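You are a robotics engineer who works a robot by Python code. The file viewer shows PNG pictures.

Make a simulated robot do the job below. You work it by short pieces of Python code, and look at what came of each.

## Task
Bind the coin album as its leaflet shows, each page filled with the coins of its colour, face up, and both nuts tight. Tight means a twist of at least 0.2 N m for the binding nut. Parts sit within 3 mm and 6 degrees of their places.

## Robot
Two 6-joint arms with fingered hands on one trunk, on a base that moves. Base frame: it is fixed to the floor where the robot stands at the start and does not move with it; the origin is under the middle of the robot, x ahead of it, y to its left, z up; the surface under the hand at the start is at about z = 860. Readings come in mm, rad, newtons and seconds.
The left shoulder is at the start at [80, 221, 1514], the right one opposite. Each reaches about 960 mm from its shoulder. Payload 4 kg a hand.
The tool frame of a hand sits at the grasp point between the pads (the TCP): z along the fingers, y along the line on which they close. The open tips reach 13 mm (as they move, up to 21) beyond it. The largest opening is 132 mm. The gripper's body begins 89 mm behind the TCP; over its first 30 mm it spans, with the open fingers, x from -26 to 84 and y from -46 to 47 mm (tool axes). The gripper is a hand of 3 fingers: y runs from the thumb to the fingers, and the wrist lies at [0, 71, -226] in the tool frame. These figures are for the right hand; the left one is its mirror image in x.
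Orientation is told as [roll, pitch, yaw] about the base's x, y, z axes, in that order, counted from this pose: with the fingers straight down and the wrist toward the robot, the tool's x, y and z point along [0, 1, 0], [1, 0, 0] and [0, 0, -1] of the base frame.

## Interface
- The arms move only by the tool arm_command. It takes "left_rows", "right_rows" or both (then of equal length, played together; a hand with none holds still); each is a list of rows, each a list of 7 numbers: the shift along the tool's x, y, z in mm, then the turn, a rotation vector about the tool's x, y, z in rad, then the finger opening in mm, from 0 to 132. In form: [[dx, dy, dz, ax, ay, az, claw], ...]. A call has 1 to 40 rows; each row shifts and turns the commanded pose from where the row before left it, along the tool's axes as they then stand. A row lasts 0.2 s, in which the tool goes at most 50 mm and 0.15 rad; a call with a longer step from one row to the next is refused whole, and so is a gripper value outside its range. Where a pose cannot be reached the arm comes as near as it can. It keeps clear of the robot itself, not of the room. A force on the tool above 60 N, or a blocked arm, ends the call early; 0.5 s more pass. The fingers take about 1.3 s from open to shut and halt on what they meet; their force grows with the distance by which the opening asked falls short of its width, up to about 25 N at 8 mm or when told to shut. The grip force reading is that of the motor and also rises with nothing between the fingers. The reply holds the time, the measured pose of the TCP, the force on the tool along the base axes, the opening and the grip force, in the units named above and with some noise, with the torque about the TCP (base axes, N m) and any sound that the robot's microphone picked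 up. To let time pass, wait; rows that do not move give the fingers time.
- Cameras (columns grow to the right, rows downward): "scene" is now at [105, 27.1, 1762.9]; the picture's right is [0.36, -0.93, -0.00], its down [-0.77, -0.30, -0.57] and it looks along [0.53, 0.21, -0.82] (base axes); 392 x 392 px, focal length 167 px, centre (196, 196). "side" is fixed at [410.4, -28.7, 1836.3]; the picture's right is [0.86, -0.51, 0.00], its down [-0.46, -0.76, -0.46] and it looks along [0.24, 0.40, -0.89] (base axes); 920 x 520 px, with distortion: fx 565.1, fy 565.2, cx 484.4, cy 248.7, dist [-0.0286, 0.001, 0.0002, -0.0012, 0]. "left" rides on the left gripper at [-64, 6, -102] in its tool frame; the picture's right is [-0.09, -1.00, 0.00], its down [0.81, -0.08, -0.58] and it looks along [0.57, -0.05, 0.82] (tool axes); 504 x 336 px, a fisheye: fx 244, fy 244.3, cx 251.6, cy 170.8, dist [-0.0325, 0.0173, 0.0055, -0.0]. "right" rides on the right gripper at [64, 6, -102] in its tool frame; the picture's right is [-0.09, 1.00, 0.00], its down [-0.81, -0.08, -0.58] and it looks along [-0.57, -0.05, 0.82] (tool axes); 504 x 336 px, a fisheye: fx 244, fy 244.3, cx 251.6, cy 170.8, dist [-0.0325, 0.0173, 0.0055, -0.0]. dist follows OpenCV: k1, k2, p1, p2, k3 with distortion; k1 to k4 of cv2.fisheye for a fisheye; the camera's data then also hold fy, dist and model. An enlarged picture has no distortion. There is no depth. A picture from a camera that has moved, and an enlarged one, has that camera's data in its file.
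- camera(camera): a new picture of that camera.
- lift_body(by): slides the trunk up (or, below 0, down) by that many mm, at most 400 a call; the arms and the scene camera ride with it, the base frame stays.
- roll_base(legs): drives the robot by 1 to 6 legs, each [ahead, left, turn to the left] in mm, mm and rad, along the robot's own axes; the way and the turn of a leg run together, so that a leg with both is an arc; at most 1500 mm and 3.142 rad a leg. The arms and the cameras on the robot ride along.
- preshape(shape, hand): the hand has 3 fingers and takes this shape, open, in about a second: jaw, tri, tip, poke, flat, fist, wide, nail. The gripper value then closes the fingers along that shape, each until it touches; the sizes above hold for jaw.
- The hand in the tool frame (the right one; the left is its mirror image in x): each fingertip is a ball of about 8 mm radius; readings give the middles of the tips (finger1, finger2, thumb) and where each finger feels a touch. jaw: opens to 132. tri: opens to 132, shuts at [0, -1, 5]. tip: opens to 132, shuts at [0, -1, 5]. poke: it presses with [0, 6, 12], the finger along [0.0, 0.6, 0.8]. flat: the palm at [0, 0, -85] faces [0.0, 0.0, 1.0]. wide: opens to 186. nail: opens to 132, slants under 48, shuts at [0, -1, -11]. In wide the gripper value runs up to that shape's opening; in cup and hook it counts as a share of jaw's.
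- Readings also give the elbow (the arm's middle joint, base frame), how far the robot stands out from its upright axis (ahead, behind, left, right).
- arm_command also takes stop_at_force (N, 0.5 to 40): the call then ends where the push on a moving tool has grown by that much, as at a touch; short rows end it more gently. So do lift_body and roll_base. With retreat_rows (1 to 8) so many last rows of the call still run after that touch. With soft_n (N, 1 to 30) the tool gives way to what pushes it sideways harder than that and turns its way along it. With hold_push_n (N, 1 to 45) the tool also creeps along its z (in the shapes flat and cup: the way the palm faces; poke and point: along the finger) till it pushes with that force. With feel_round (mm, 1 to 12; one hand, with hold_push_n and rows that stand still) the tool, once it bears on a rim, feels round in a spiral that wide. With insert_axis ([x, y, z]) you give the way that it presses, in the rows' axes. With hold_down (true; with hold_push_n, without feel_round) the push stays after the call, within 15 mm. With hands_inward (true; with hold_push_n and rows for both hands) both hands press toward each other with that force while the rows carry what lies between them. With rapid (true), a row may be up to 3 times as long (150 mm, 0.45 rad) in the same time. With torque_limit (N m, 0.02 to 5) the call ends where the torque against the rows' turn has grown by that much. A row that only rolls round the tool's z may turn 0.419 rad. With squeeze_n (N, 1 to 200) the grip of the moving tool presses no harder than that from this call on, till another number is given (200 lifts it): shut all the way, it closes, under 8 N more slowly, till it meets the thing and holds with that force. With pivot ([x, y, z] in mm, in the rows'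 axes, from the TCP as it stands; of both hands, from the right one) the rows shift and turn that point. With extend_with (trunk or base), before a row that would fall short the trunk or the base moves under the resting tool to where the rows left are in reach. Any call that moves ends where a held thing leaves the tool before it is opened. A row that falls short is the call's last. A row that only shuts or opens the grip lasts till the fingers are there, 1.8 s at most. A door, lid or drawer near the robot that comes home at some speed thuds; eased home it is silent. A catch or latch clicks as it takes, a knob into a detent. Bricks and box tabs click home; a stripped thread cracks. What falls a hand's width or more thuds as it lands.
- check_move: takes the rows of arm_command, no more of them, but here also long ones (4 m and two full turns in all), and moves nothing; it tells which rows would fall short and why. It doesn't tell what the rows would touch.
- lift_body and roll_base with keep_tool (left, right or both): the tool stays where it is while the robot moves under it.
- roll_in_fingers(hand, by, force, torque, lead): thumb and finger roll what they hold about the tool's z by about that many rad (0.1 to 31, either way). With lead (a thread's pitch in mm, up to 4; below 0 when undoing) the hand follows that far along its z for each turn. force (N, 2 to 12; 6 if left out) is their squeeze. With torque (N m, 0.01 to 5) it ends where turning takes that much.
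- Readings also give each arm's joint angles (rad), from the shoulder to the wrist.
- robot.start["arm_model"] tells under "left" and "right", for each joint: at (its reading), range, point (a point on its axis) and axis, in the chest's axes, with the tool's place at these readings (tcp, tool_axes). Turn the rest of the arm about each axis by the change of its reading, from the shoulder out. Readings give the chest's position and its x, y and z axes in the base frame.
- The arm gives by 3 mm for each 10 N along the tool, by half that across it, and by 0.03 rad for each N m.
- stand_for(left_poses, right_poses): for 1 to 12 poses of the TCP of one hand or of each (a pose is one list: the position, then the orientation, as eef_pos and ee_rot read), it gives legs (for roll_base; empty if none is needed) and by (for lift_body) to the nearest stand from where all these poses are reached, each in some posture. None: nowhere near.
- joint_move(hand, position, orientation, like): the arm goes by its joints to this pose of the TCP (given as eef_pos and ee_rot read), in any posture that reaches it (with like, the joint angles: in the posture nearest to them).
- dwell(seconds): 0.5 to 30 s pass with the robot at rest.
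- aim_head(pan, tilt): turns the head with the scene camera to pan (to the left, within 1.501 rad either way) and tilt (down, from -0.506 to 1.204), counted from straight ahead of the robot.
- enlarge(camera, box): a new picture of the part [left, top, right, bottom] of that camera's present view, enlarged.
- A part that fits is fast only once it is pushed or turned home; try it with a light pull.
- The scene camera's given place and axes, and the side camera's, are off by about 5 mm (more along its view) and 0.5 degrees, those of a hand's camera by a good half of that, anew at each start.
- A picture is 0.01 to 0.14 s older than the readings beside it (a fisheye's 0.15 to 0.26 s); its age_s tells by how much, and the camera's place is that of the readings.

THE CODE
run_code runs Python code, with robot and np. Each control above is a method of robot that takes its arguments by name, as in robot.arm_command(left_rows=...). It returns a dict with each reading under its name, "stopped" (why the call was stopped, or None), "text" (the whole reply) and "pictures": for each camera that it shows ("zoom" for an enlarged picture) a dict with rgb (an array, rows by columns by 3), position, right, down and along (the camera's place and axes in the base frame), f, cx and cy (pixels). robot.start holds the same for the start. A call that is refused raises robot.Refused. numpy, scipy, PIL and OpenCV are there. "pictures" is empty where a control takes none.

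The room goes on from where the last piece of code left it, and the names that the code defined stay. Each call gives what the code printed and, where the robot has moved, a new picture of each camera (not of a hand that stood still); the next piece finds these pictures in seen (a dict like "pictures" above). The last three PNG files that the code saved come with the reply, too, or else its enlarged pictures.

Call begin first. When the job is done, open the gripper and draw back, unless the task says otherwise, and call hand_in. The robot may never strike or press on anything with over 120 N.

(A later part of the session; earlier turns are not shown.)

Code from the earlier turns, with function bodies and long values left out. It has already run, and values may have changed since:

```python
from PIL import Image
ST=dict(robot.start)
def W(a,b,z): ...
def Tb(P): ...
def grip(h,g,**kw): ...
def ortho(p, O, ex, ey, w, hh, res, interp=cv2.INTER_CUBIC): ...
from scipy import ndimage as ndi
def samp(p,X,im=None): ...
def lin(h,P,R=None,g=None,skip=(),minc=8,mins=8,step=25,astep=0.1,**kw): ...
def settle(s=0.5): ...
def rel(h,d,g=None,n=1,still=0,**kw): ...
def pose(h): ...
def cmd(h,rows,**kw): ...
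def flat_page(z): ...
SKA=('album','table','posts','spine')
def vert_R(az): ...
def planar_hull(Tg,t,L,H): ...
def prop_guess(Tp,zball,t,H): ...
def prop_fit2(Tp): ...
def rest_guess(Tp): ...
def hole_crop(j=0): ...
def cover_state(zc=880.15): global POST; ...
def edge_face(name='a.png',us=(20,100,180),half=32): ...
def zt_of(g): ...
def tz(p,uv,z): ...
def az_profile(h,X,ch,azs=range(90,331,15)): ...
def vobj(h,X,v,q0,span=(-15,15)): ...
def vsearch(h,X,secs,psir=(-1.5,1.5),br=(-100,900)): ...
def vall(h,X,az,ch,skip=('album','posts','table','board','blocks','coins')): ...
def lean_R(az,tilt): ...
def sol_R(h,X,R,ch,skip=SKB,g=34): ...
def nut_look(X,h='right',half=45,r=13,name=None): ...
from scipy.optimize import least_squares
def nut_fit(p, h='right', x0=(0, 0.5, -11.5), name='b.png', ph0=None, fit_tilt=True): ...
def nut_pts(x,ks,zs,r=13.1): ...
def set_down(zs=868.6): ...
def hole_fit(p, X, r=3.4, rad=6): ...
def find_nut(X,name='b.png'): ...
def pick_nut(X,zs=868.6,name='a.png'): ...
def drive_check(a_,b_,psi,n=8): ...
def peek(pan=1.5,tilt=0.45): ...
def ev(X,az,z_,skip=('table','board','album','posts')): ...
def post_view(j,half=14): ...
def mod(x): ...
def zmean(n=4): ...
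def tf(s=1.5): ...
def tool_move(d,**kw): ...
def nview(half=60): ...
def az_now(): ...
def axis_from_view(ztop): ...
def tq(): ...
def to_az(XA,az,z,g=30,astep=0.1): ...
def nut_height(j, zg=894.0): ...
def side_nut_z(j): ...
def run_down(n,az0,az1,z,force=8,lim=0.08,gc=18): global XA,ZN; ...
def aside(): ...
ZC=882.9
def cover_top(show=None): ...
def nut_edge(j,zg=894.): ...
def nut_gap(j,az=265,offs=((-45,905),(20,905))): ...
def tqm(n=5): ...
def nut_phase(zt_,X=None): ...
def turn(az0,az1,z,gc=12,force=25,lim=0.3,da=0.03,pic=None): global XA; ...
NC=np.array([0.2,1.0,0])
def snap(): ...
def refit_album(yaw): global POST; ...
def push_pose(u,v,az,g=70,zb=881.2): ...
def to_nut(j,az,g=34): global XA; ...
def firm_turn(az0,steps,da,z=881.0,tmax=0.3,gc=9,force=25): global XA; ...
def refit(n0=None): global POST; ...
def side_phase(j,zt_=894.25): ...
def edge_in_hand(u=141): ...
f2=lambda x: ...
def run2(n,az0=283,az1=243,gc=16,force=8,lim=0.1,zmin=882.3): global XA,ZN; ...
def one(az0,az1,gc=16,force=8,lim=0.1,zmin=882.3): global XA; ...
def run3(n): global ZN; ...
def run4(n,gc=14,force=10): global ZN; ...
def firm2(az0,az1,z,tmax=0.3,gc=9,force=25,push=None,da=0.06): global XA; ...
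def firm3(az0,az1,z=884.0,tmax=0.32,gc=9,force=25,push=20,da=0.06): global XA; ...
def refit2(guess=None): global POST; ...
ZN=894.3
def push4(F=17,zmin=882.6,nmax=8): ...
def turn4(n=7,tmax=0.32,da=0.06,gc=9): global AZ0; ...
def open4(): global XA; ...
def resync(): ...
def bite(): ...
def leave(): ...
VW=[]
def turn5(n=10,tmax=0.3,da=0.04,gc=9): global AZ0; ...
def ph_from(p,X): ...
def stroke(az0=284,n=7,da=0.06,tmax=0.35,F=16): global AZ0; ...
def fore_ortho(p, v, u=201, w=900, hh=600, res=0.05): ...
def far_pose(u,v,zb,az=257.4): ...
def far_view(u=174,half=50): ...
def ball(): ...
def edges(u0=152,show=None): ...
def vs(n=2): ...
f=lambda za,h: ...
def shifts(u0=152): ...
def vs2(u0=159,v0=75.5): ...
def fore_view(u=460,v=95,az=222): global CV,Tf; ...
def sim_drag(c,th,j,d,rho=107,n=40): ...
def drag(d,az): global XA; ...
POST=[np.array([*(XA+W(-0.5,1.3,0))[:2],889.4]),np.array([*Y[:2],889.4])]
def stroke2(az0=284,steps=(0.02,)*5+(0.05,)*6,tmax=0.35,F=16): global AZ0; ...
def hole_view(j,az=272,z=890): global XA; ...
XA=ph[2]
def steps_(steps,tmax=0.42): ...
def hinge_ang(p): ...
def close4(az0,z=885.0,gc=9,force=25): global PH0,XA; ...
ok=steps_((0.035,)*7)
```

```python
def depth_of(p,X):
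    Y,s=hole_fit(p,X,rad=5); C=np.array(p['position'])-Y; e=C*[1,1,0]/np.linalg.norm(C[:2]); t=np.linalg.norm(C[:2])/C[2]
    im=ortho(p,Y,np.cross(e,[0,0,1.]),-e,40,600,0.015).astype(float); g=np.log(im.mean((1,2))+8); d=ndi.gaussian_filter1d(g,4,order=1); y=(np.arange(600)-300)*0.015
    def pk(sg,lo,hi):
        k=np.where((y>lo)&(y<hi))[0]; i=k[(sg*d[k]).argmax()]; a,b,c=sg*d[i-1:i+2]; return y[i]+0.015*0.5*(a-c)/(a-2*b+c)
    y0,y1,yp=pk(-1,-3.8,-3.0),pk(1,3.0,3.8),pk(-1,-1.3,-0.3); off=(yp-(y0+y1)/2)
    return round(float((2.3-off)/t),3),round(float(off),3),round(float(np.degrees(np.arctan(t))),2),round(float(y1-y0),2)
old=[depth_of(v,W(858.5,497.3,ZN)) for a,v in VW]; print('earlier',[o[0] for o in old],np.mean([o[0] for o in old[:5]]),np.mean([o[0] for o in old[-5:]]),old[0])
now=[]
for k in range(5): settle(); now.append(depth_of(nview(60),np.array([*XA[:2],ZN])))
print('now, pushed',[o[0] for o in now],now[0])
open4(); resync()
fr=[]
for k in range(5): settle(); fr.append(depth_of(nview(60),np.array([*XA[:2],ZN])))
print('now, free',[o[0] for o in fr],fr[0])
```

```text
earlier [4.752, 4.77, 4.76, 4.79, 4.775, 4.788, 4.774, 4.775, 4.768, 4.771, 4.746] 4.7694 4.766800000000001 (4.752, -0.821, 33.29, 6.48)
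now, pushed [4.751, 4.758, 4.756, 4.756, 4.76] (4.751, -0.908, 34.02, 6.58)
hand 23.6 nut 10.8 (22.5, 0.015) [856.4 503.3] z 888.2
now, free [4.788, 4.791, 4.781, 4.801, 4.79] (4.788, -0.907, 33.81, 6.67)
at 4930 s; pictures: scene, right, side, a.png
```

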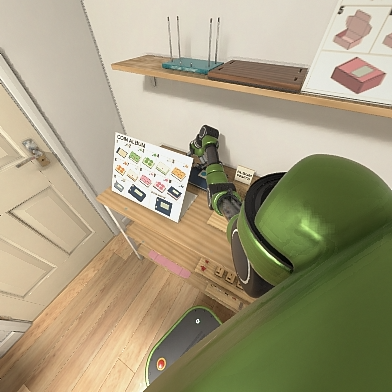

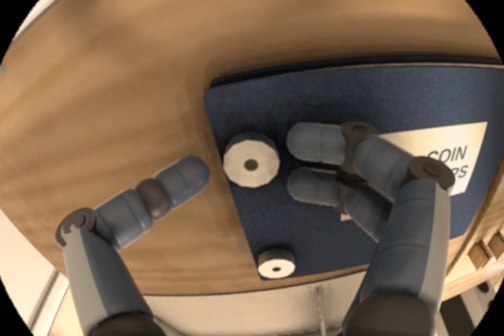

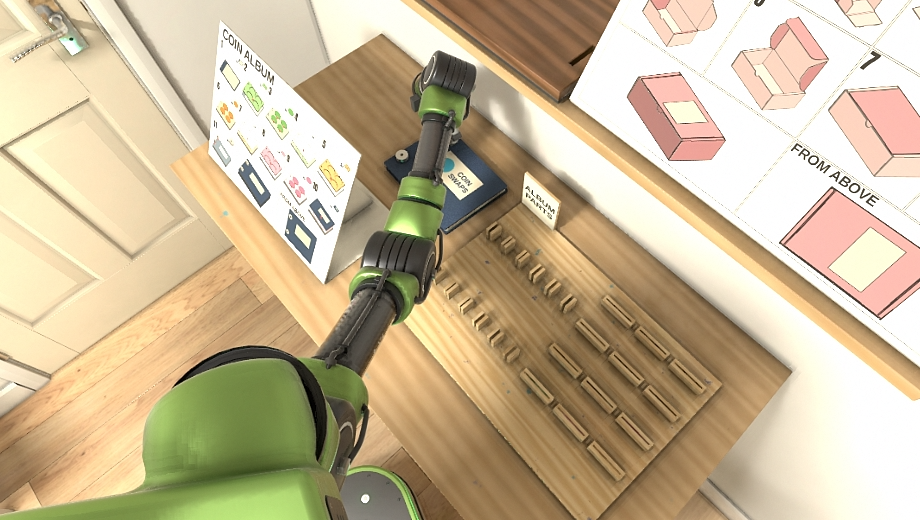

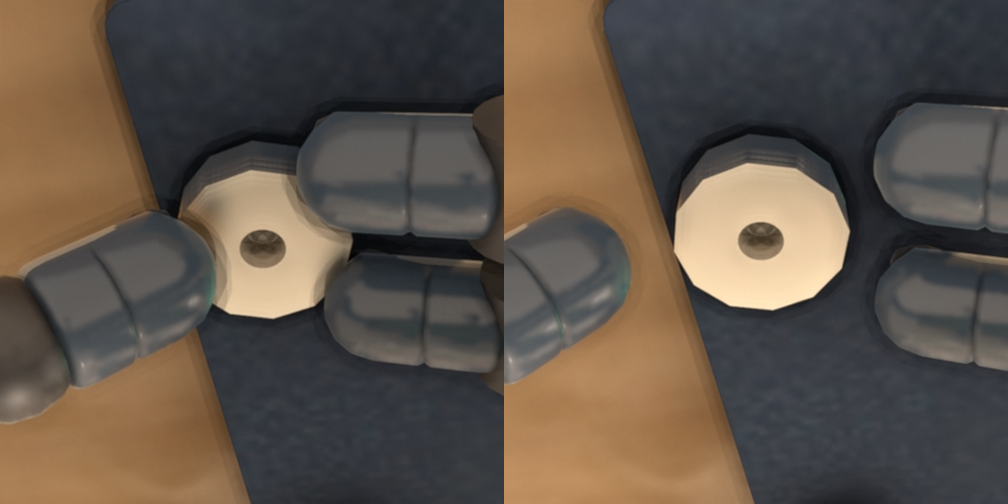

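```python
POST[1]=np.array([*XA[:2],889.4])
def hop(j,az=272):
    global XA
    rel('right',[0,0,8],n=2); settle(); resync(); rel('right',[0,0,904-pose('right')[0][2]],n=2); settle(); resync()
    R=vert_R(az); print(lin('right',np.array([*POST[j][:2],904.])-R@NC,R,35,skip=SKA,step=8,minc=15)); settle(); resync()
    ph=nut_phase(ZN,POST[j].copy()); XA=ph[2]; to_az(XA,az,889,g=35); settle(); resync(); ph=nut_phase(ZN,XA); XA=ph[2]; POST[j]=np.array([*XA[:2],889.4]); print(ph[:2],Tb(XA).round(1),Tb(pose('right')[0]).round(1))
def depth_now(n=5):
    fr=[]
    for k in range(n): settle(); fr.append(depth_of(nview(60),np.array([*XA[:2],ZN])))
    print('depth',np.mean([o[0] for o in fr]).round(3),fr[0])
depth_now(3); to_az(XA,272,889,g=35); settle(); resync(); depth_now(3)
hop(0); depth_now(); to_az(XA,262,888,g=35); settle(); resync(); depth_now(3); to_az(XA,282,888,g=35); settle(); resync(); depth_now(3)
print('edge',hinge_ang(nview(60)),nut_phase(ZN,XA)[0]); Image.fromarray(nview(75)['rgb']).save('a.png')
```

```text
depth 4.795 (4.795, -0.912, 33.81, 6.65)
depth 4.746 (4.747, -0.954, 34.44, 6.63)
((38.2, 'leaflet'), 414.2, 0.43)
(26.5, 0.016) [766.1 510.  894.3] [765.9 511.4 889.8]
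depth 4.885 (4.885, -0.868, 32.96, 6.7)
depth 4.873 (4.868, -0.96, 33.81, 6.61)
depth 4.891 (4.892, -0.892, 33.13, 6.62)
edge -4.491264892391432 26.5
at 4969 s; pictures: scene, right, side, a.png
```

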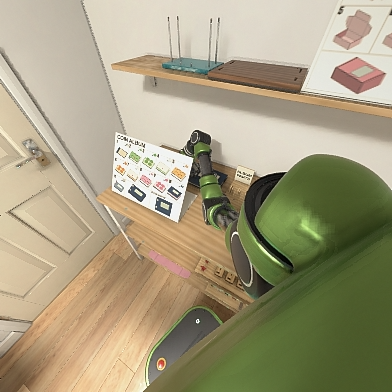

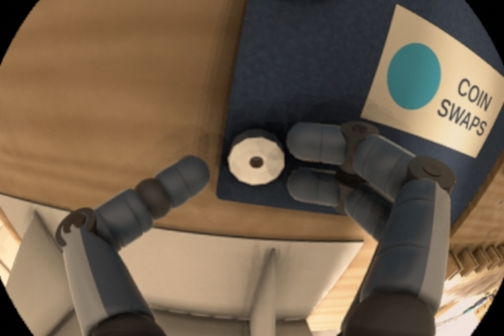

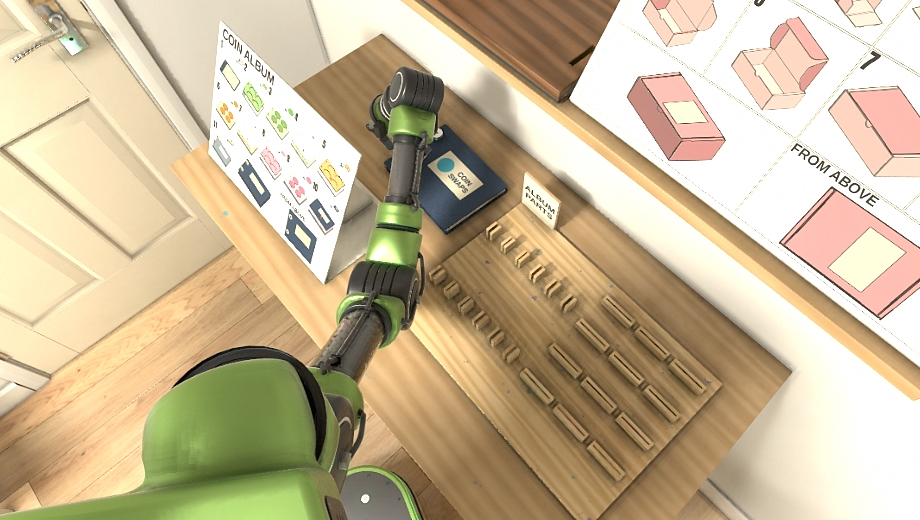

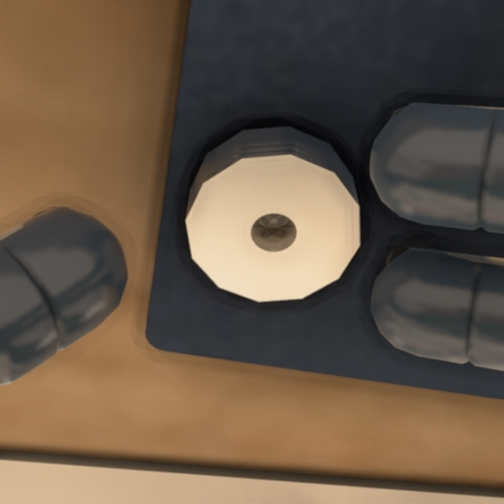

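```python
def steps_(steps,tmax=0.42):
    X=np.array([*XA[:2],ZN])
    for da in steps:
        r=cmd('right',[[0,0,0,0,0,da/2,9]]*2,torque_limit=0.3,pivot=[*map(float,NC)]); T1=-tq()[2]
        snd=[l for l in r['text'].split('\n') if 'sound' in l or 'hear' in l or 'crack' in l]
        T2=-tqm(3)[2]; p=nview(60); ph=ph_from(p,X)
        print('  az',az_now(),'T %.2f then %.2f'%(T1,T2),'nut',ph[0],'edge %.1f'%hinge_ang(p),'depth',depth_of(p,X)[0],'F',ST['right_mean force'],'z',ST['right_eef_pos'][2],'w',ST['right_width'],snd)
        if abs(T2)>tmax or abs(T1)>tmax+0.05 or r['stopped'] or snd or ST['right_width']<13.5 or ST['right_eef_pos'][2]<882.3: return False
    return True
close4(263,885.0); print(bite())
if bite():
    push4(F=12); AZ0=az_now(); p=nview(60); print('T0',-tqm(4)[2],'edge',hinge_ang(p),ph_from(p,XA)[0],depth_of(p,XA))
    ok=steps_((-0.03,)*4+(-0.05,)*5,tmax=0.36)
Image.fromarray(nview(75)['rgb']).save('a.png')
```

```text
phase (26.5, 0.011) [765.9 510.3 894.3] TCP [765.6 511.5 885.3] 2
w 16.5 g 23.4 y [17.2, 16.2, -14.4] z [-10.6, -11.5, -15.1] touch [-4.1, -4.7, -6.3] F [-0.2  1.5 -4.2] Tz -0.04 az 263.0
True
  Fz 4.3 z 886.9 w 16.5 [-4.2, -3.3, -6.1]
  Fz 4.8 z 886.9 w 16.5 [-4.1, -4.5, -6.1]
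  Fz 6.4 z 886.9 w 16.9 [-4.1, -3.0, -5.5]
  Fz 8.0 z 886.8 w 16.9 [-4.1, -3.7, -5.8]
  Fz 9.7 z 886.8 w 16.9 [-3.2, -4.5, -5.8]
  Fz 11.3 z 886.8 w 16.9 [-4.5, -4.1, -5.8]
  Fz 13.1 z 886.7 w 17.0 [-4.3, -4.7, -5.4]
T0 0.02 edge -4.594918730084551 26.4 (4.826, -0.868, 33.29, 6.46)
  az 264.4 T -0.09 then -0.10 nut 27.4 edge -4.6 depth 4.86 F [0.26, -1.42, 12.83] z 886.7 w 17.0 []
  az 266.0 T -0.06 then -0.10 nut 28.7 edge -4.5 depth 4.858 F [0.55, -0.79, 12.52] z 886.7 w 16.8 []
  az 267.6 T -0.08 then -0.09 nut 0.3 edge -4.5 depth 4.865 F [-2.22, -0.9, 12.92] z 886.7 w 16.8 []
  az 269.4 T -0.06 then -0.09 nut 2.2 edge -4.5 depth 4.871 F [-1.73, -2.27, 13.48] z 886.6 w 16.8 []
  az 272.5 T -0.13 then -0.10 nut 5.2 edge -4.3 depth 4.856 F [-1.27, -1.85, 13.26] z 886.7 w 16.8 []
  az 275.1 T -0.11 then -0.08 nut 7.7 edge -3.9 depth 4.864 F [-0.95, -2.63, 12.72] z 887.1 w 16.8 []
  az 278.0 T -0.10 then -0.08 nut 10.5 edge -4.4 depth 4.88 F [0.57, -0.65, 11.37] z 887.2 w 16.9 []
  az 281.0 T -0.08 then -0.09 nut 13.7 edge -4.3 depth 4.915 F [0.96, -0.75, 13.66] z 887.1 w 16.9 []
  az 283.7 T -0.10 then -0.06 nut 16.3 edge -4.1 depth 4.913 F [0.56, -1.15, 13.03] z 887.1 w 16.9 []
at 5030 s; pictures: scene, right, side, a.png
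```

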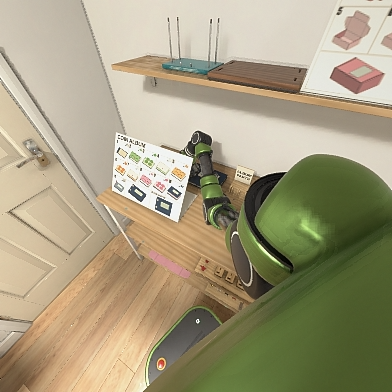

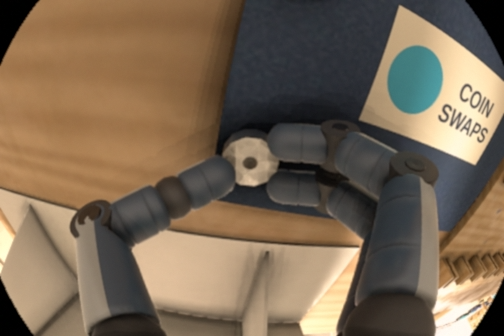

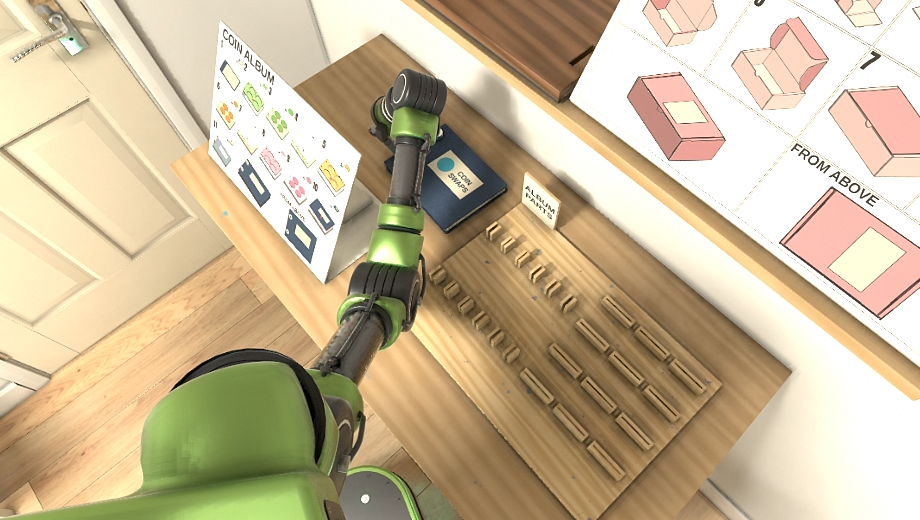

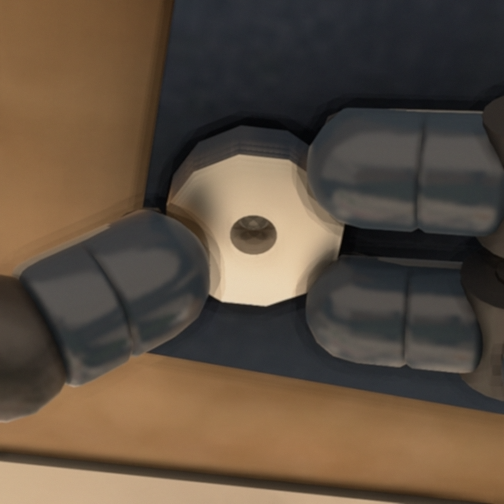

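```python
ok=steps_((0.06,)*5+(0.03,)*5,tmax=0.33)
Image.fromarray(nview(75)['rgb']).save('a.png')
```

```text
az 280.9 T 0.12 then 0.10 nut 13.8 edge -4.3 depth 4.9 F [0.72, -0.84, 13.29] z 887.1 w 17.0 []
  az 277.4 T 0.11 then 0.09 nut 10.3 edge -4.5 depth 4.885 F [-1.03, 0.74, 10.9] z 887.1 w 17.0 []
  az 273.8 T 0.09 then 0.10 nut 6.6 edge -4.0 depth 4.895 F [0.06, -0.34, 11.41] z 887.1 w 17.0 []
  az 270.3 T 0.10 then 0.08 nut 3.5 edge -4.5 depth 4.877 F [0.2, 0.22, 11.81] z 887.1 w 17.0 []
  az 267.3 T 0.11 then 0.12 nut 0.4 edge -4.4 depth 4.864 F [-1.05, -1.93, 11.9] z 887.1 w 17.0 []
  az 265.3 T 0.10 then 0.11 nut 28.4 edge -4.6 depth 4.856 F [0.34, -1.7, 12.3] z 887.1 w 17.0 []
  az 263.5 T 0.15 then 0.11 nut 26.6 edge -4.6 depth 4.892 F [0.61, -0.65, 11.16] z 887.1 w 17.0 []
  az 262.0 T 0.21 then 0.17 nut 26.2 edge -4.6 depth 4.878 F [0.16, 0.7, 10.78] z 887.1 w 17.0 []
  az 260.2 T 0.21 then 0.23 nut 25.8 edge -4.7 depth 4.864 F [0.49, -0.92, 13.08] z 887.0 w 17.0 []
  az 258.8 T 0.25 then 0.25 nut 25.8 edge -4.6 depth 4.871 F [-2.14, -1.13, 11.5] z 886.1 w 17.0 []
at 5054 s; pictures: scene, right, side, a.png
```

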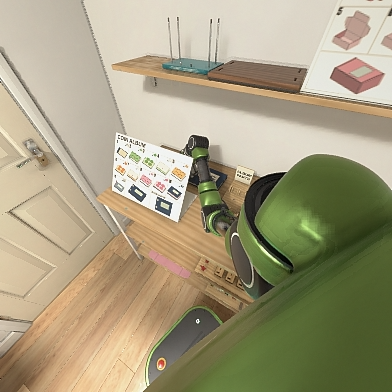

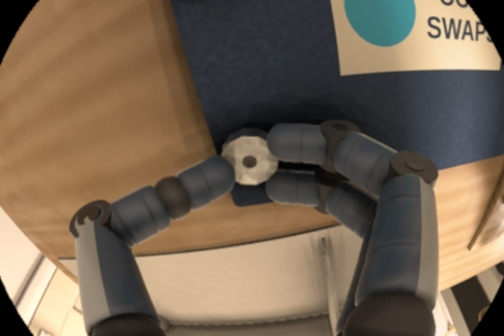

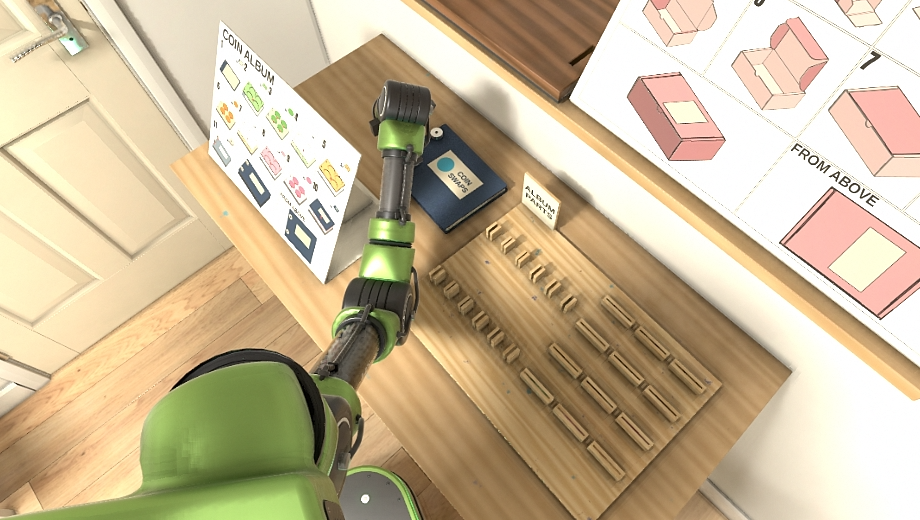

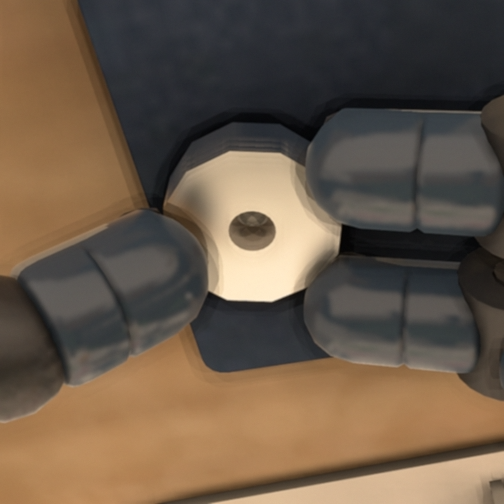

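```python
import time
import linecache
ks=sorted([k for k in linecache.cache if k.startswith('code')],key=lambda s:int(s[4:]) if s[4:].isdigit() else 0)
for k in ks:
    n=int(k[4:])
    if 355<=n<=421:
        L=linecache.cache[k][2]; out=[];indef=False
        for l in L:
            if l.startswith('def '): indef=True; out.append(l.split('(')[0]+'...'); continue
            if indef and (l.startswith(' ') or not l.strip()): continue
            indef=False
            if 'Image.fromarray' in l and l.startswith('Image'): continue
            out.append(l.rstrip()[:230])
        print('##',n,' | '.join(out))
```

```text
edge_strip(ZC)).save('c.png') | pe=slook(page_pt(flat_page(872),201,0,0),30); Image.fromarray(pe['rgb']).resize((1610,907),Image.BICUBIC).save('a.png')
## 396 shape('right','nail'); grip('right',34,squeeze_n=200) | to_nut(0,268); to_az(XA,268,882.6,g=33); settle() | cmd('right',[[0,0,0,0,0,0,18]]*2,squeeze_n=8); snap() | R=pose('right')[1]; P=pose('right')[0] | goto('right',P-EA*17-EB*2,vert_R(274),18,step=1.5,astep=0.02,stop_at_force=6); snap() | cmd('right',[[0,0,0,0,0,0,33]]*2); settle(); ph=nut_phase(ZN); XA=ph[2]; print(ph[:2],Tb(XA)) | aside(); print(lin('right',W(800,130,935),vert_R(238),GR['right'],skip=SKB,step=20)); settle() | pf=refit_album(-5)
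## 397 refit(); cover_top(); side_phase(0) | ENV['posts']=([770,495,860],[890,540,896]); ENV['album']=([718,305,850],[920,545,884]) | cp,cR=chest(); XF=np.array([*POST[1][:2],883.]) | for z_ in(1255,1275,1298): |     print(z_,' '.join('%d:%s'%(az,ev(XF,az,z_)) for az in(235,240,245,255,265,275,280,285,290))) | R=vert_R(240); print(lin('right',NUT[1]+[0,0,45],R,38,skip=SKB,step=12)); print(lin('right',NUT[1]+[0,0,22],R,38,skip=SKB,minc=5,step=12)); settle() | NUT[1]=find_nut(NUT[1])
## 398 pick_nut(NUT[1]) | P,R=pose('right'); print(lin('right',[*P[:2],925],R,0,skip=SKB,minc=5,step=8)) | print(lin('right',W(775,150,930),vert_R(240),0,skip=SKB,step=20)) | print(lin('right',W(775,310,930),vert_R(250),0,skip=SKB,step=20)) | print(lin('right',W(840,430,930),vert_R(260),0,skip=SKB,step=20)); gs('right') | trunk(1265,keep_tool='right'); settle(); gs('right')
## 399 R=vert_R(265); PV=[]; ims=[]; Xg=POST[1]-EB*1.7-EA*0.4 | for X in(np.array([*Xg[:2],915.])-R[:,0]*40,np.array([*Xg[:2],903.])-R[:,0]*22,np.array([*Xg[:2],916.])): |     print(lin('right',X,R,0,skip=SKA,step=12)); p,im=post_view(1); PV.append(p); ims.append(im) | P,R_=pose('right'); pn=look('right',P+R_@[0,0.5,-9],50); Image.fromarray(pn['rgb']).resize((1008,1008),Image.BICUBIC).save('b.png')
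## 400 P,R_=pose('right') | uv=np.array([(426,314),(289,389),(227,494),(317,728),(443,779),(587,773),(792,611),(800,489),(588,311),(423,210),(299,280),(579,206)])/2.-0.25 | ks=[0,-1,-2,-4,-5,-6,4,3,1,0,-1,1]; zs=np.array([0]*9+[9]*3) | f=lambda x:(pproj(pn,P+nut_pts(x,ks,zs,13.13)@R_.T)-uv).ravel() | s=least_squares(f,[0,0,-11,0,0,0]); print(s.x[:3].round(2),np.degrees(s.x[3:6]).round(1),np.abs(s.fun).max().round(1)) | Q=Rot.from_rotvec([s.x[3],s.x[4],0]).as_matrix(); bot=s.x[:3]+Q@[0,0,12]; print('collar bottom',bot.round(2)) | Xs=[onz(pn,np.array([507,177])/2.,889.4)[0],onz(PV[0],np.array([299,272.]),889.4)[0],onz(PV[1],np.array([289,287.]),889.4)[0],onz(PV[2],np.array([286,274.]),889.4)[0]] | for X in Xs: print(Tb(X).round(2),((X-P)@R_).round(2))
## 401 print(s.fun.round(1).reshape(-1,2).tolist()) | keep=[0,1,3,4,5,7,8,9,10,11] | f2=lambda x:(pproj(pn,P+nut_pts(x,np.array(ks)[keep],zs[keep],13.13)@R_.T)-uv[keep]).ravel() | s=least_squares(f2,s.x); print(s.x[:3].round(2),np.degrees(s.x[3:6]).round(1),np.abs(s.fun).max().round(1)) | Q=Rot.from_rotvec([s.x[3],s.x[4],0]).as_matrix(); bot=s.x[:3]+Q@[0,0,12]; print('collar bottom',bot.round(2)) | d=R_@np.array([-0.85-bot[0]+0.2,0.3-bot[1],0]) | rel('right',d+[0,0,891.5-P[2]],n=8,stop_at_force=2); settle(); print(Tb(pose('right')[0]),tf()) | rel('right',[0,0,-9],n=18,stop_at_force=1.5); settle(); print(Tb(zmean()),tf()); gs('right')
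## 402 r=cmd('right',[[0,0,0,0,0,0,0]]*5,hold_push_n=2.0); print(tf(),ST['right_eef_pos']) | tool_move([0,0,-0.8]); print(tf(),ST['right_eef_pos']) | for d in([-1.0,0,0],[-1.0,0,0],[1.0,0,0],[1.0,0,0],[0,1.0,0],[0,-1.0,0],[0,-1.0,0],[0,1.0,0]): |     tool_move(d); F=tf(); print(d,F,Tb(np.array(ST['right_eef_pos'])).round(1)) |     if np.abs(F).max()>6: break | gs('right'); Image.fromarray(nview()['rgb']).resize((1008,1008),Image.BICUBIC).save('b.png')
## 403 tool_move([0,0,1.5]); print(tf()) | r=cmd('right',[[0,0,0.005,0,0,0.04,0]]*9,torque_limit=0.1,pivot=[*map(float,NC)]); snap() | cmd('right',[[0,0,0,0,0,0,g] for g in(24,33,33)]); settle() | ZN=898.7; ph=nut_phase(ZN); XA=ph[2]; XH=XA.copy(); print(ph[:2],Tb(XA)) | def run2... | run2(8); Image.fromarray(nview()['rgb']).resize((1008,1008),Image.BICUBIC).save('b.png')
## 404 def run2... | XH=W(874,511,898); XA=nut_phase(ZN,XA)[2]+EB*1.2 | run2(16); Image.fromarray(nview()['rgb']).resize((1008,1008),Image.BICUBIC).save('b.png')
## 405 def one... | def run3... | ZN-=0.08; print(run3(14)); Image.fromarray(nview()['rgb']).resize((1008,1008),Image.BICUBIC).save('b.png')
## 406 ZN=895.7 | def run4... | print(run4(16)); Image.fromarray(nview()['rgb']).resize((1008,1008),Image.BICUBIC).save('b.png')
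## 407 def run4... | print(run4(14)); Image.fromarray(nview()['rgb']).resize((1008,1008),Image.BICUBIC).save('b.png')
## 408 ZN=894.3; XA=nut_phase(ZN,XA)[2] | firm_turn(278,8,0.06,z=882.3,tmax=0.28)
## 409 def firm2... | for i in range(5): |     d,T=firm2(280,252,882.3) |     if T>0.24: break
## 410 d,T=firm2(280,252,884.0,push=20)
## 411 def firm3... | for i in range(2): |     d,T=firm3(278,254) |     if T>0.3: break
## 412 rel('right',[0,0,12],n=2); settle(); snap() | P,R=pose('right'); print(lin('right',[*P[:2],932],vert_R(262),35,skip=SKA,step=10)) | print(lin('right',W(790,330,935),vert_R(252),35,skip=SKB,step=20)); print(lin('right',W(770,240,935),vert_R(245),35,skip=SKB,step=20)); print(lin('right',W(800,130,930),vert_R(236),35,skip=SKB,step=20)); settle() | pf=slook(W(810,450,880),70); Image.fromarray(pf['rgb']).resize((1610,907),Image.BICUBIC).save('b.png')
## 413 def refit2... | refit2([onz(pf,np.array(u_)/1.75,894.15)[0] for u_ in((561.,274.),(815.,182.))]); cover_top(); side_phase(0); side_phase(1) | p0=sfix(robot.start['pictures']['side']) if 'pictures' in robot.start else None | im0=top(p0,815,440,863.5,640,640,0.5); im1=top(sfix(robot.camera(camera='side')['pictures']['side']),815,440,863.5,640,640,0.5)
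## 414 ENV['posts']=([755,490,860],[895,570,896]); ENV['album']=([700,305,850],[925,580,884]); ZN=894.3 | cp,cR=chest() | for X in(np.array([*POST[0][:2],883.5]),W(780,530,883.5),W(770,512,883.5)): print(' '.join('%d:%s'%(az,ev(X,az,cp[2])) for az in(255,265,275,285,295))) | print(lin('right',W(770,240,935),vert_R(245),35,skip=SKB,step=20)) | to_nut(0,275); to_az(XA,275,883.0,g=33); settle() | cmd('right',[[0,0,0,0,0,0,17]]*2,squeeze_n=8); snap() | R=pose('right')[1]; P=pose('right')[0]; Pg=W(770,511,P[2])-R@NC; print(lin_check('right',Pg,vert_R(280),17,SKA)) | goto('right',Pg,vert_R(280),17,step=2,astep=0.02,stop_at_force=6); snap() | cmd('right',[[0,0,0,0,0,0,35]]*2); settle(); ph=nut_phase(ZN); XA=ph[2]; print(ph[:2],Tb(XA))
## 415 import inspect | for f in ['firm3','firm2','to_nut','to_az','ev','aside','nview','nut_phase','refit2','tqm','mf','cmd','rel','goto','grip','az_now','vert_R','axis_from_view','side_phase','cover_top','tq','tf','zmean','settle']: |     try: |         print(inspect.getsource(globals()[f])) |     except Exception as e: |         print(f,'no source',e, globals()[f].__code__.co_varnames[:globals()[f].__code__.co_argcount], globals()[f].__defaults__) | print(POST, XA, ZN, NC)
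## 416 print(inspect.getsource(firm3)); print(inspect.getsource(lin)); print(inspect.getsource(lin_check)); print(inspect.getsource(Tb)); print(inspect.getsource(W)); print(inspect.getsource(snap));print(inspect.getsource(look));print(in | r=settle(); print(r['text']); print(Tb(pose('right')[0]),az_now()) | snap(); Image.fromarray(nview(75)['rgb']).save('a.png')
## 417 def close4... | close4(284)
## 418 def push4... | push4(); snap(); Image.fromarray(nview(75)['rgb']).save('a.png')
## 419 def turn4... | def open4... | turn4(); open4()
## 420 print(tf(2), tqm(4), Tb(pose('right')[0]), az_now()); print(ST['text']) | print(clear(arm_spheres('right',q6('right'),35),SKA))
## 421 close4(284,885.0) | t=[None if x is None else x[2] for x in (ST.get('right_touch') or [])] | ok=len(t)==3 and all(x is not None and -9<x<-2 for x in t) and ST['right_width']>14.5 | print('bite',ok) | if ok: |     push4(F=15); turn4(n=8,tmax=0.27,da=0.04); open4()
at 5054 s; pictures: none, as the robot has not moved
```

```python
for k in ks:
    n=int(k[4:])
    if 356<=n<=395:
        L=linecache.cache[k][2]; out=[];indef=False
        for l in L:
            if l.startswith('def '): indef=True; out.append(l.split('(')[0]+'...'); continue
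            if indef and (l.startswith(' ') or not l.strip()): continue
            indef=False
            if l.startswith('Image'): continue
            out.append(l.rstrip()[:150])
        print('##',n,(' | '.join(out))[:420])
```

```text
'rgb'].copy(); dots(im,pproj(pf,circle(POST[1],EZ,2.1)[::3]),(0,0,255)); dots(im,pproj(pf,circle(POST[1]-[0,0,6.1],EZ,3.0)
## 370 ENV['posts']=([770,497,860],[890,532,896]); ZN=894.5 | R=vert_R(285); print(lin('right',np.array([*POST[0][:2],925.]),R,30,skip=SKB,step=20)) | print(lin('right',np.array([*POST[0][:2],900.])-R@NC,R,32,skip=SKA,step=10)); settle() | XA,p=axis_from_view(ZN); print(Tb(XA)) | to_az(XA,285,886,g=32); settle(); XA,p=axis_from_view(ZN); print(Tb(XA)); to_az(XA,285,885,g=32) | rel('right',[0,0,-7],n=14,stop_at_force=1.5); s
## 371 rel('right',[0,0,1.5]); settle() | XH=W(784.5,514.6,894) | def run_down... | XA=XH.copy(); run_down(10,286,253,881.3) | h_,Y,p=nut_height(0); print(h_,ZN); Image.fromarray(p['rgb']).resize((1008,1008),Image.BICUBIC).save('a.png')
## 372 Y,p=axis_from_view(ZN); print(Tb(Y)); XA=Y.copy() | grip('right',34); to_az(XA,286,882,g=34); settle(); Y,p=axis_from_view(ZN); print(Tb(Y)); XA=(XA+Y)/2; to_az(XA,286,881.3,g=31); settle(); print(tf(), | ims=[nview()['rgb']] | cmd('right',[[0,0,0,0,0,0,0]]*2,squeeze_n=5); gs('right'); print(tf()); gs('right'); ims.append(nview()['rgb']) | r=cmd('right',[[0,0,0,0,0,0.064,0]]*9,torque_limit=0.08,pivot=[*map(float,NC)]
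## 373 def stroke... | cmd('right',[[0,0,0,0,0,0,31]]*2); settle(); ZN-=0.09 | XH=W(784.6,521.5,894); XA=XH.copy() | run_down(10,286,253,881.3) | h_,Y,p=nut_height(0); print(h_,ZN); Image.fromarray(p['rgb']).resize((1008,1008),Image.BICUBIC).save('a.png')
## 374 ims=[] | for i in range(4): |     Y,p=axis_from_view(ZN); XA=Y.copy(); to_az(XA,286 if i%2 else 280,881.3,g=31); settle(); print('open',tf(0.5),ST['right_eef_pos'][2]); a=nview()[' |     cmd('right',[[0,0,0,0,0,0,0]]*2,squeeze_n=5); gs('right'); print(tf()); gs('right'); ims.append(np.vstack([a,nview()['rgb']])); w=ST['right_width' |     cmd('right',[[0,0,0,0,0,0,31]]*2); settle() |     if w<13: break
## 375 def run_down... | Y,p=axis_from_view(ZN); XA=Y.copy(); XH=Y.copy() | run_down(8,288,255,881.3) | h_,Y,p=nut_height(0); print(h_,ZN); Image.fromarray(p['rgb']).resize((1008,1008),Image.BICUBIC).save('a.png') | s5=edge_strip(883.3); Image.fromarray(np.vstack([s4,s5])).save('c.png')
## 376 def aside... | aside() | w=Rz(D(-4.3))@(POST[1]-POST[0]); POST=[W(787.3,522.0,889.4),W(787.3,522.0,889.4)+w] | pf=slook((POST[0]+POST[1])/2,35); im=pf['rgb'].copy() | for j in(0,1): dots(im,pproj(pf,circle(POST[j],EZ,2.1)[::3]),(0,0,255))
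## 377 Xf=onz(pf,np.array([598,193.]),889.4)[0]; POST=[POST[0]+Xf-POST[1],Xf] | update_posts(); update_posts(); side_nut_z(0) | ZC=882.9 | def cover_top... | cover_top(); Image.fromarray(edge_strip(ZC)).save('c.png')
## 378 Tf=flat_page(872) | ph=look('right',page_pt(Tf,201,0,0),105); Image.fromarray(ph['rgb']).resize((1008,1008),Image.BICUBIC).save('b.png') | print(lin('right',W(800,130,925),vert_R(240),GR['right'],skip=SKB,step=20)); settle() | pe=slook(page_pt(Tf,201,0,0),30); Image.fromarray(pe['rgb']).resize((1610,907),Image.BICUBIC).save('a.png') | cover_top() | ps=slook(POST[0],11); Image.fromarray(ps['rgb']).save('c.png')
## 379 def nut_edge... | def nut_gap... | print(lin('right',W(780,300,930),vert_R(255),44,skip=SKB,step=20)); print(lin('right',np.array([*POST[0][:2],930.]),vert_R(270),44,skip=SKB,step=20)) | nut_gap(0,270,((-40,910),(30,910)))
## 380 def nut_phase... | def tqm... | ZN=894.5; R=vert_R(280); lin('right',np.array([*POST[0][:2],903.])-R@NC,R,32,skip=SKA,step=15); settle() | XA,p=axis_from_view(ZN); to_az(XA,280,882.6,g=32); settle(); ph0=nut_phase(ZN); print(ph0[:2],Tb(ph0[2]),tqm()) | XA=ph0[2]; to_az(XA,280,882.6,g=32); settle() | cmd('right',[[0,0,0,0,0,0,15]]*2,squeeze_n=14); settle(1); gs('right'); print(tf(),tqm()); a=nview()['rgb'] | for i in 
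## 381 ZN=894.9 | def turn... | for i in range(3): turn(257,282,882.4)
## 382 P,R=pose('right'); print(lin('right',P+[0,0,42],vert_R(268),32,skip=SKA,step=10)); shape('right','tip'); grip('right',32,squeeze_n=200); settle() | def nut_phase... | ph=nut_phase(ZN); print(ph[:2],Tb(ph[2])); XA=ph[2] | to_az(XA,268,912,g=32); settle(); ph=nut_phase(ZN); print(ph[:2],Tb(ph[2])); XA=ph[2]; to_az(XA,268,903,g=30); settle() | rel('right',[0,0,-8],n=16,stop_at_force=1.5); settle(); print(Tb(zmean()),tf(
## 383 ph=nut_phase(ZN); print(ph[:2],Tb(ph[2]),ST['right_eef_pos'],az_now()) | rel('right',[0,0,2.5],n=2); settle(); print(tf()); gs('right'); ph=nut_phase(ZN); print(ph[:2],Tb(ph[2]),Tb(pose('right')[0]))
## 384 grip('right',42); rel('right',[0,0,14],n=3); settle() | Y=ph[2] | for i in range(4): |     ph=nut_phase(ZN,Y); print(ph[:2],Tb(ph[2]).round(2)); settle(3) | w=Rz(D(-2))@(POST[1]-POST[0]); POST=[np.array([*ph[2][:2],889.4])+EB*1.2,np.array([*ph[2][:2],889.4])+w+EB*1.2] | pf=slook(page_pt(flat_page(ZC),100,0,0),62); Image.fromarray(pf['rgb']).save('b.png')
## 385 NC=np.array([0.2,1.2,0]) | def turn... | XA=ph[2]; to_az(XA,258,910,g=36); settle() | turn(258,278,899.3,pic='a.png')
## 386 P,R=pose('right'); print(lin('right',P+[0,0,22],vert_R(260),33,skip=SKA,step=10)); shape('right','nail'); grip('right',34,squeeze_n=200); settle() | ph=nut_phase(ZN,XA); XA=ph[2]; NC=np.array([0.2,1.0,0]); to_az(XA,258,895,g=34); settle() | turn(256,276,881.0,pic='a.png')
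## 387 def snap... | ph0=nut_phase(ZN,XA); XA=ph0[2]; to_az(XA,284,881.0,g=33); settle(); Y=nut_phase(ZN,XA)[2]; print(ph0[:2],Tb(Y-XA)); snap() | cmd('right',[[0,0,0,0,0,0,g] for g in(22,16,9,9)],squeeze_n=25) | for i in range(4): snap() | for i in range(8): |     r=cmd('right',[[0,0,0,0,0,0.03,9]]*2,torque_limit=0.2,pivot=[*map(float,NC)]); snap() |     if tq()[2]<-0.2 or r['stopped']: break | b=nview(75)['rgb']; cmd('rig
## 388 aside(); print(lin('right',W(800,130,925),vert_R(240),GR['right'],skip=SKB,step=20)); settle() | def refit_album... | pf=refit_album(-10)
## 389 update_posts(); update_posts(); side_nut_z(0); cover_top() | # the loose nut: two-view height of its top | ph_=look('right',NUT[1],45); Yh,s=hole_fit(ph_,NUT[1]); Image.fromarray(ph_['rgb']).save('a.png') | Ys=W(844.325,103.055,877.6); X_,res=tri([(ph_,pproj(ph_,Yh)),(ps,pproj(ps,Ys))]); print('loose nut top',Tb(X_),res) | print(Tb(Yh),Tb(np.array(ph_['position'])))
## 390 NUT[1]=X_.copy(); ENV['posts']=([780,495,860],[900,540,896]); ENV['album']=([718,305,850],[930,550,884]) | def push_pose... | for az in(255,265,275,285): |     for g in(60,90): |         P,R=push_pose(141,-98,az,g); q,e=ik('right',P,R,qn); q2,e=ik('right',P+[0,0,45],R,qn) |         print(az,g,round(margin('right',q),2),clear(arm_spheres('right',q,g),SKA),round(margin('right',q2),2),clear(arm_spheres('right',q2,g),SKA
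## 391 ZN=894.6 | def to_nut... | def firm_turn... | to_nut(0,256) | firm_turn(254,8,-0.06,tmax=0.42)
## 392 firm_turn(254,8,-0.06,z=882.8,tmax=0.42)
## 393 aside(); print(lin('right',W(800,130,925),vert_R(240),GR['right'],skip=SKB,step=20)); settle() | def refit... | refit(); side_nut_z(0); cover_top() | def side_phase... | side_phase(0); print('earlier: on album',(6.1+7.17)%30,(28.1+10.72)%30) | for az in(255,265,275): |     for g in(6,20): |         P,R=push_pose(141,-98,az,g); q,e=ik('right',P,R,qn); q2,e=ik('right',P+[0,0,35],R,qn) |         print(az,g,round(margin(
## 394 print(lin('right',W(770,300,940),vert_R(255),33,skip=SKB,step=20)); shape('right','jaw'); grip('right',20,squeeze_n=200) | P,R=push_pose(141,-99,265,20); print(lin('right',P+[0,0,40],R,20,skip=SKA,step=15)); print(lin('right',P,R,20,skip=SKA,step=8,stop_at_force=2)); settl | def edge_in_hand... | e,p=edge_in_hand(); print(e); Image.fromarray(own_view('right')['rgb']).resize((1008,1008),Image.BICUBIC).save('a.png') | 
## 395 rel('right',-Vd*8,n=3); P,R=pose('right'); print(lin('right',[*P[:2],938],R,20,skip=SKA,step=10)) | print(lin('right',W(770,240,940),vert_R(250),20,skip=SKB,step=20)); print(lin('right',W(800,130,940),vert_R(238),20,skip=SKB,step=20)); settle() | refit(); side_nut_z(0); cover_top(); side_phase(0); Image.fromarray(edge_strip(ZC)).save('c.png') | pe=slook(page_pt(flat_page(872),201,0,0),30); Image.fromarray(pe['rgb']).
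at 5054 s; pictures: none, as the robot has not moved
```

```python
open4(); resync()
close4(276,885.0); print(bite())
def fine(da,n,until=None):
    X=np.array([*XA[:2],ZN]); 
    for i in range(n):
        r=cmd('right',[[0,0,0,0,0,da,9]],pivot=[*map(float,NC)]); T1=-tq()[2]; snd=[l for l in r['text'].split('\n') if 'sound' in l or 'hear' in l or 'crack' in l]
        T2=-tqm(2)[2]; ph=ph_from(nview(60),X); print('  az',az_now(),'T %.2f %.2f'%(T1,T2),'nut',ph[0],'Fz',ST['right_mean force'][2],snd)
        if snd or ST['right_width']<13.5 or ST['right_eef_pos'][2]<882.3 or (until and until(T2,ph[0])): break
if bite():
    push4(F=15); AZ0=az_now(); print('T0',-tqm(4)[2])
    fine(0.015,12,lambda T,p:T>0.38)
    print('back'); fine(-0.005,16,lambda T,p:p>28 or p<5)
```

```text
hand 4.3 nut 0.1 (26.4, 0.014) [766.7 510.9] z 884.9
phase (26.3, 0.014) [767.8 510.2 894.3] TCP [767.4 510.3 885.2] 0
w 17.9 g 4.6 y [16.0, 16.3, -17.0] z [-11.1, -10.5, -12.8] touch [-5.4, -4.4, -8.0] F [-0.4 -1.9 -1.6] Tz -0.03 az 275.9
True
  Fz 1.6 z 885.8 w 17.9 [-5.0, -4.7, -8.0]
  Fz 4.0 z 886.5 w 16.3 [-3.9, -4.1, -6.0]
  Fz 7.1 z 886.3 w 16.5 [-3.6, -3.4, -6.0]
  Fz 8.6 z 886.2 w 16.6 [-4.0, -4.5, -5.7]
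  Fz 8.1 z 886.2 w 16.6 [-3.8, -3.7, -6.2]
  Fz 11.9 z 886.1 w 16.6 [-4.0, -4.9, -6.5]
  Fz 11.9 z 886.1 w 16.6 [-3.6, -4.0, -5.9]
  Fz 13.3 z 886.1 w 16.7 [-3.5, -3.0, -5.8]
T0 -0.032
  az 275.4 T -0.00 0.03 nut 26.5 Fz 15.31 []
  az 274.3 T 0.18 0.15 nut 25.8 Fz 15.09 []
  az 273.7 T 0.25 0.21 nut 26.2 Fz 15.4 []
  az 273.3 T 0.25 0.26 nut 25.8 Fz 15.95 []
  az 272.2 T 0.30 0.34 nut 25.7 Fz 15.38 []
  az 271.7 T 0.35 0.34 nut 26.1 Fz 15.61 []
  az 270.7 T 0.37 0.37 nut 26.2 Fz 15.52 []
  az 269.9 T 0.36 0.38 nut 26.2 Fz 15.07 []
  az 269.1 T 0.38 0.36 nut 26.1 Fz 15.64 []
  az 268.2 T 0.34 0.37 nut 26.1 Fz 15.52 []
  az 267.4 T 0.37 0.40 nut 25.8 Fz 15.83 []
back
  az 267.5 T 0.35 0.34 nut 26.1 Fz 15.24 []
  az 267.5 T 0.34 0.34 nut 25.9 Fz 15.24 []
  az 267.7 T 0.15 0.17 nut 26.1 Fz 15.54 []
  az 267.9 T 0.15 0.10 nut 25.9 Fz 15.25 []
  az 267.9 T 0.06 0.07 nut 25.8 Fz 15.46 []
  az 268.3 T -0.06 -0.04 nut 26.1 Fz 15.22 []
  az 268.3 T -0.00 -0.00 nut 26.3 Fz 15.29 []
  az 268.7 T -0.05 -0.07 nut 26.5 Fz 14.93 []
  az 269.0 T -0.05 -0.08 nut 26.8 Fz 15.46 []
  az 269.4 T -0.11 -0.09 nut 27.4 Fz 15.03 []
  az 269.4 T -0.08 -0.07 nut 27.4 Fz 15.28 []
  az 269.8 T -0.04 -0.10 nut 27.6 Fz 15.05 []
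  az 270.0 T -0.12 -0.09 nut 28.0 Fz 15.35 []
  az 270.4 T -0.11 -0.12 nut 28.4 Fz 15.5 []
at 5140 s; pictures: scene, right, side, a.png
```

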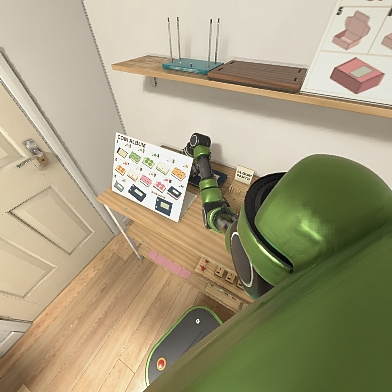

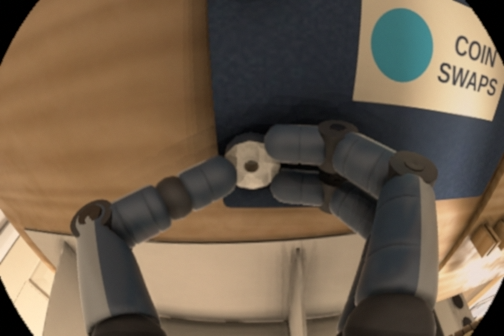

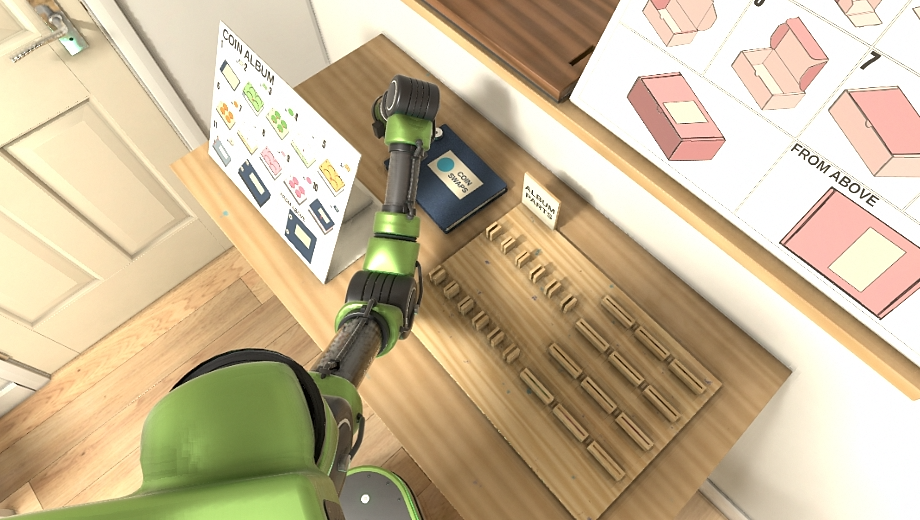

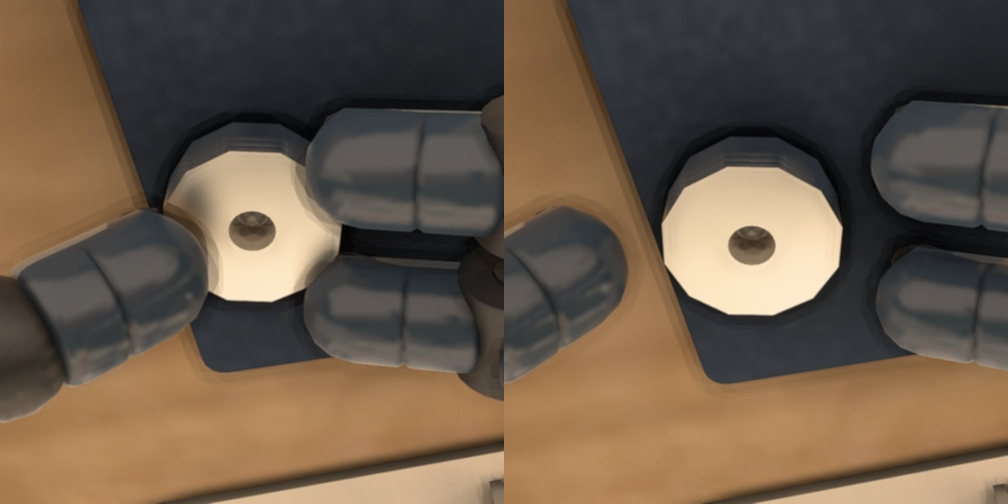

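```python
for k in range(8):
    Fz=settle(1)['right_mean force'][2]
    if Fz<4: break
    rel('right',[0,0,min(3,(Fz-2)*0.4)])
snap(); print(bite())
fine(-0.03,4); print('forward'); fine(0.03,8,lambda T,p:T>0.22)
print(depth_of(nview(60),XA)); Image.fromarray(nview(75)['rgb']).save('a.png')
```

```text
w 16.6 g 23.2 y [15.6, 17.5, -14.1] z [-10.5, -11.2, -15.8] touch [-4.4, -4.2, -5.8] F [ 1.1  0.8 -2.7] Tz 0.02 az 270.5
True
  az 272.1 T -0.12 -0.11 nut 29.1 Fz 2.71 []
  az 273.9 T -0.09 -0.07 nut 0.8 Fz 4.04 []
  az 275.9 T -0.12 -0.09 nut 2.8 Fz 3.96 []
  az 277.3 T -0.13 -0.09 nut 4.2 Fz 3.93 []
forward
  az 276.1 T 0.05 0.07 nut 3.2 Fz 3.88 []
  az 274.5 T 0.10 0.08 nut 1.7 Fz 1.64 []
  az 272.7 T 0.10 0.06 nut 29.8 Fz 2.18 []
  az 270.8 T 0.11 0.11 nut 28.1 Fz 2.89 []
  az 269.4 T 0.08 0.10 nut 26.5 Fz 2.87 []
  az 267.7 T 0.26 0.23 nut 26.3 Fz 2.35 []
(4.855, -0.967, 33.94, 6.7)
at 5163 s; pictures: scene, side, a.png
```

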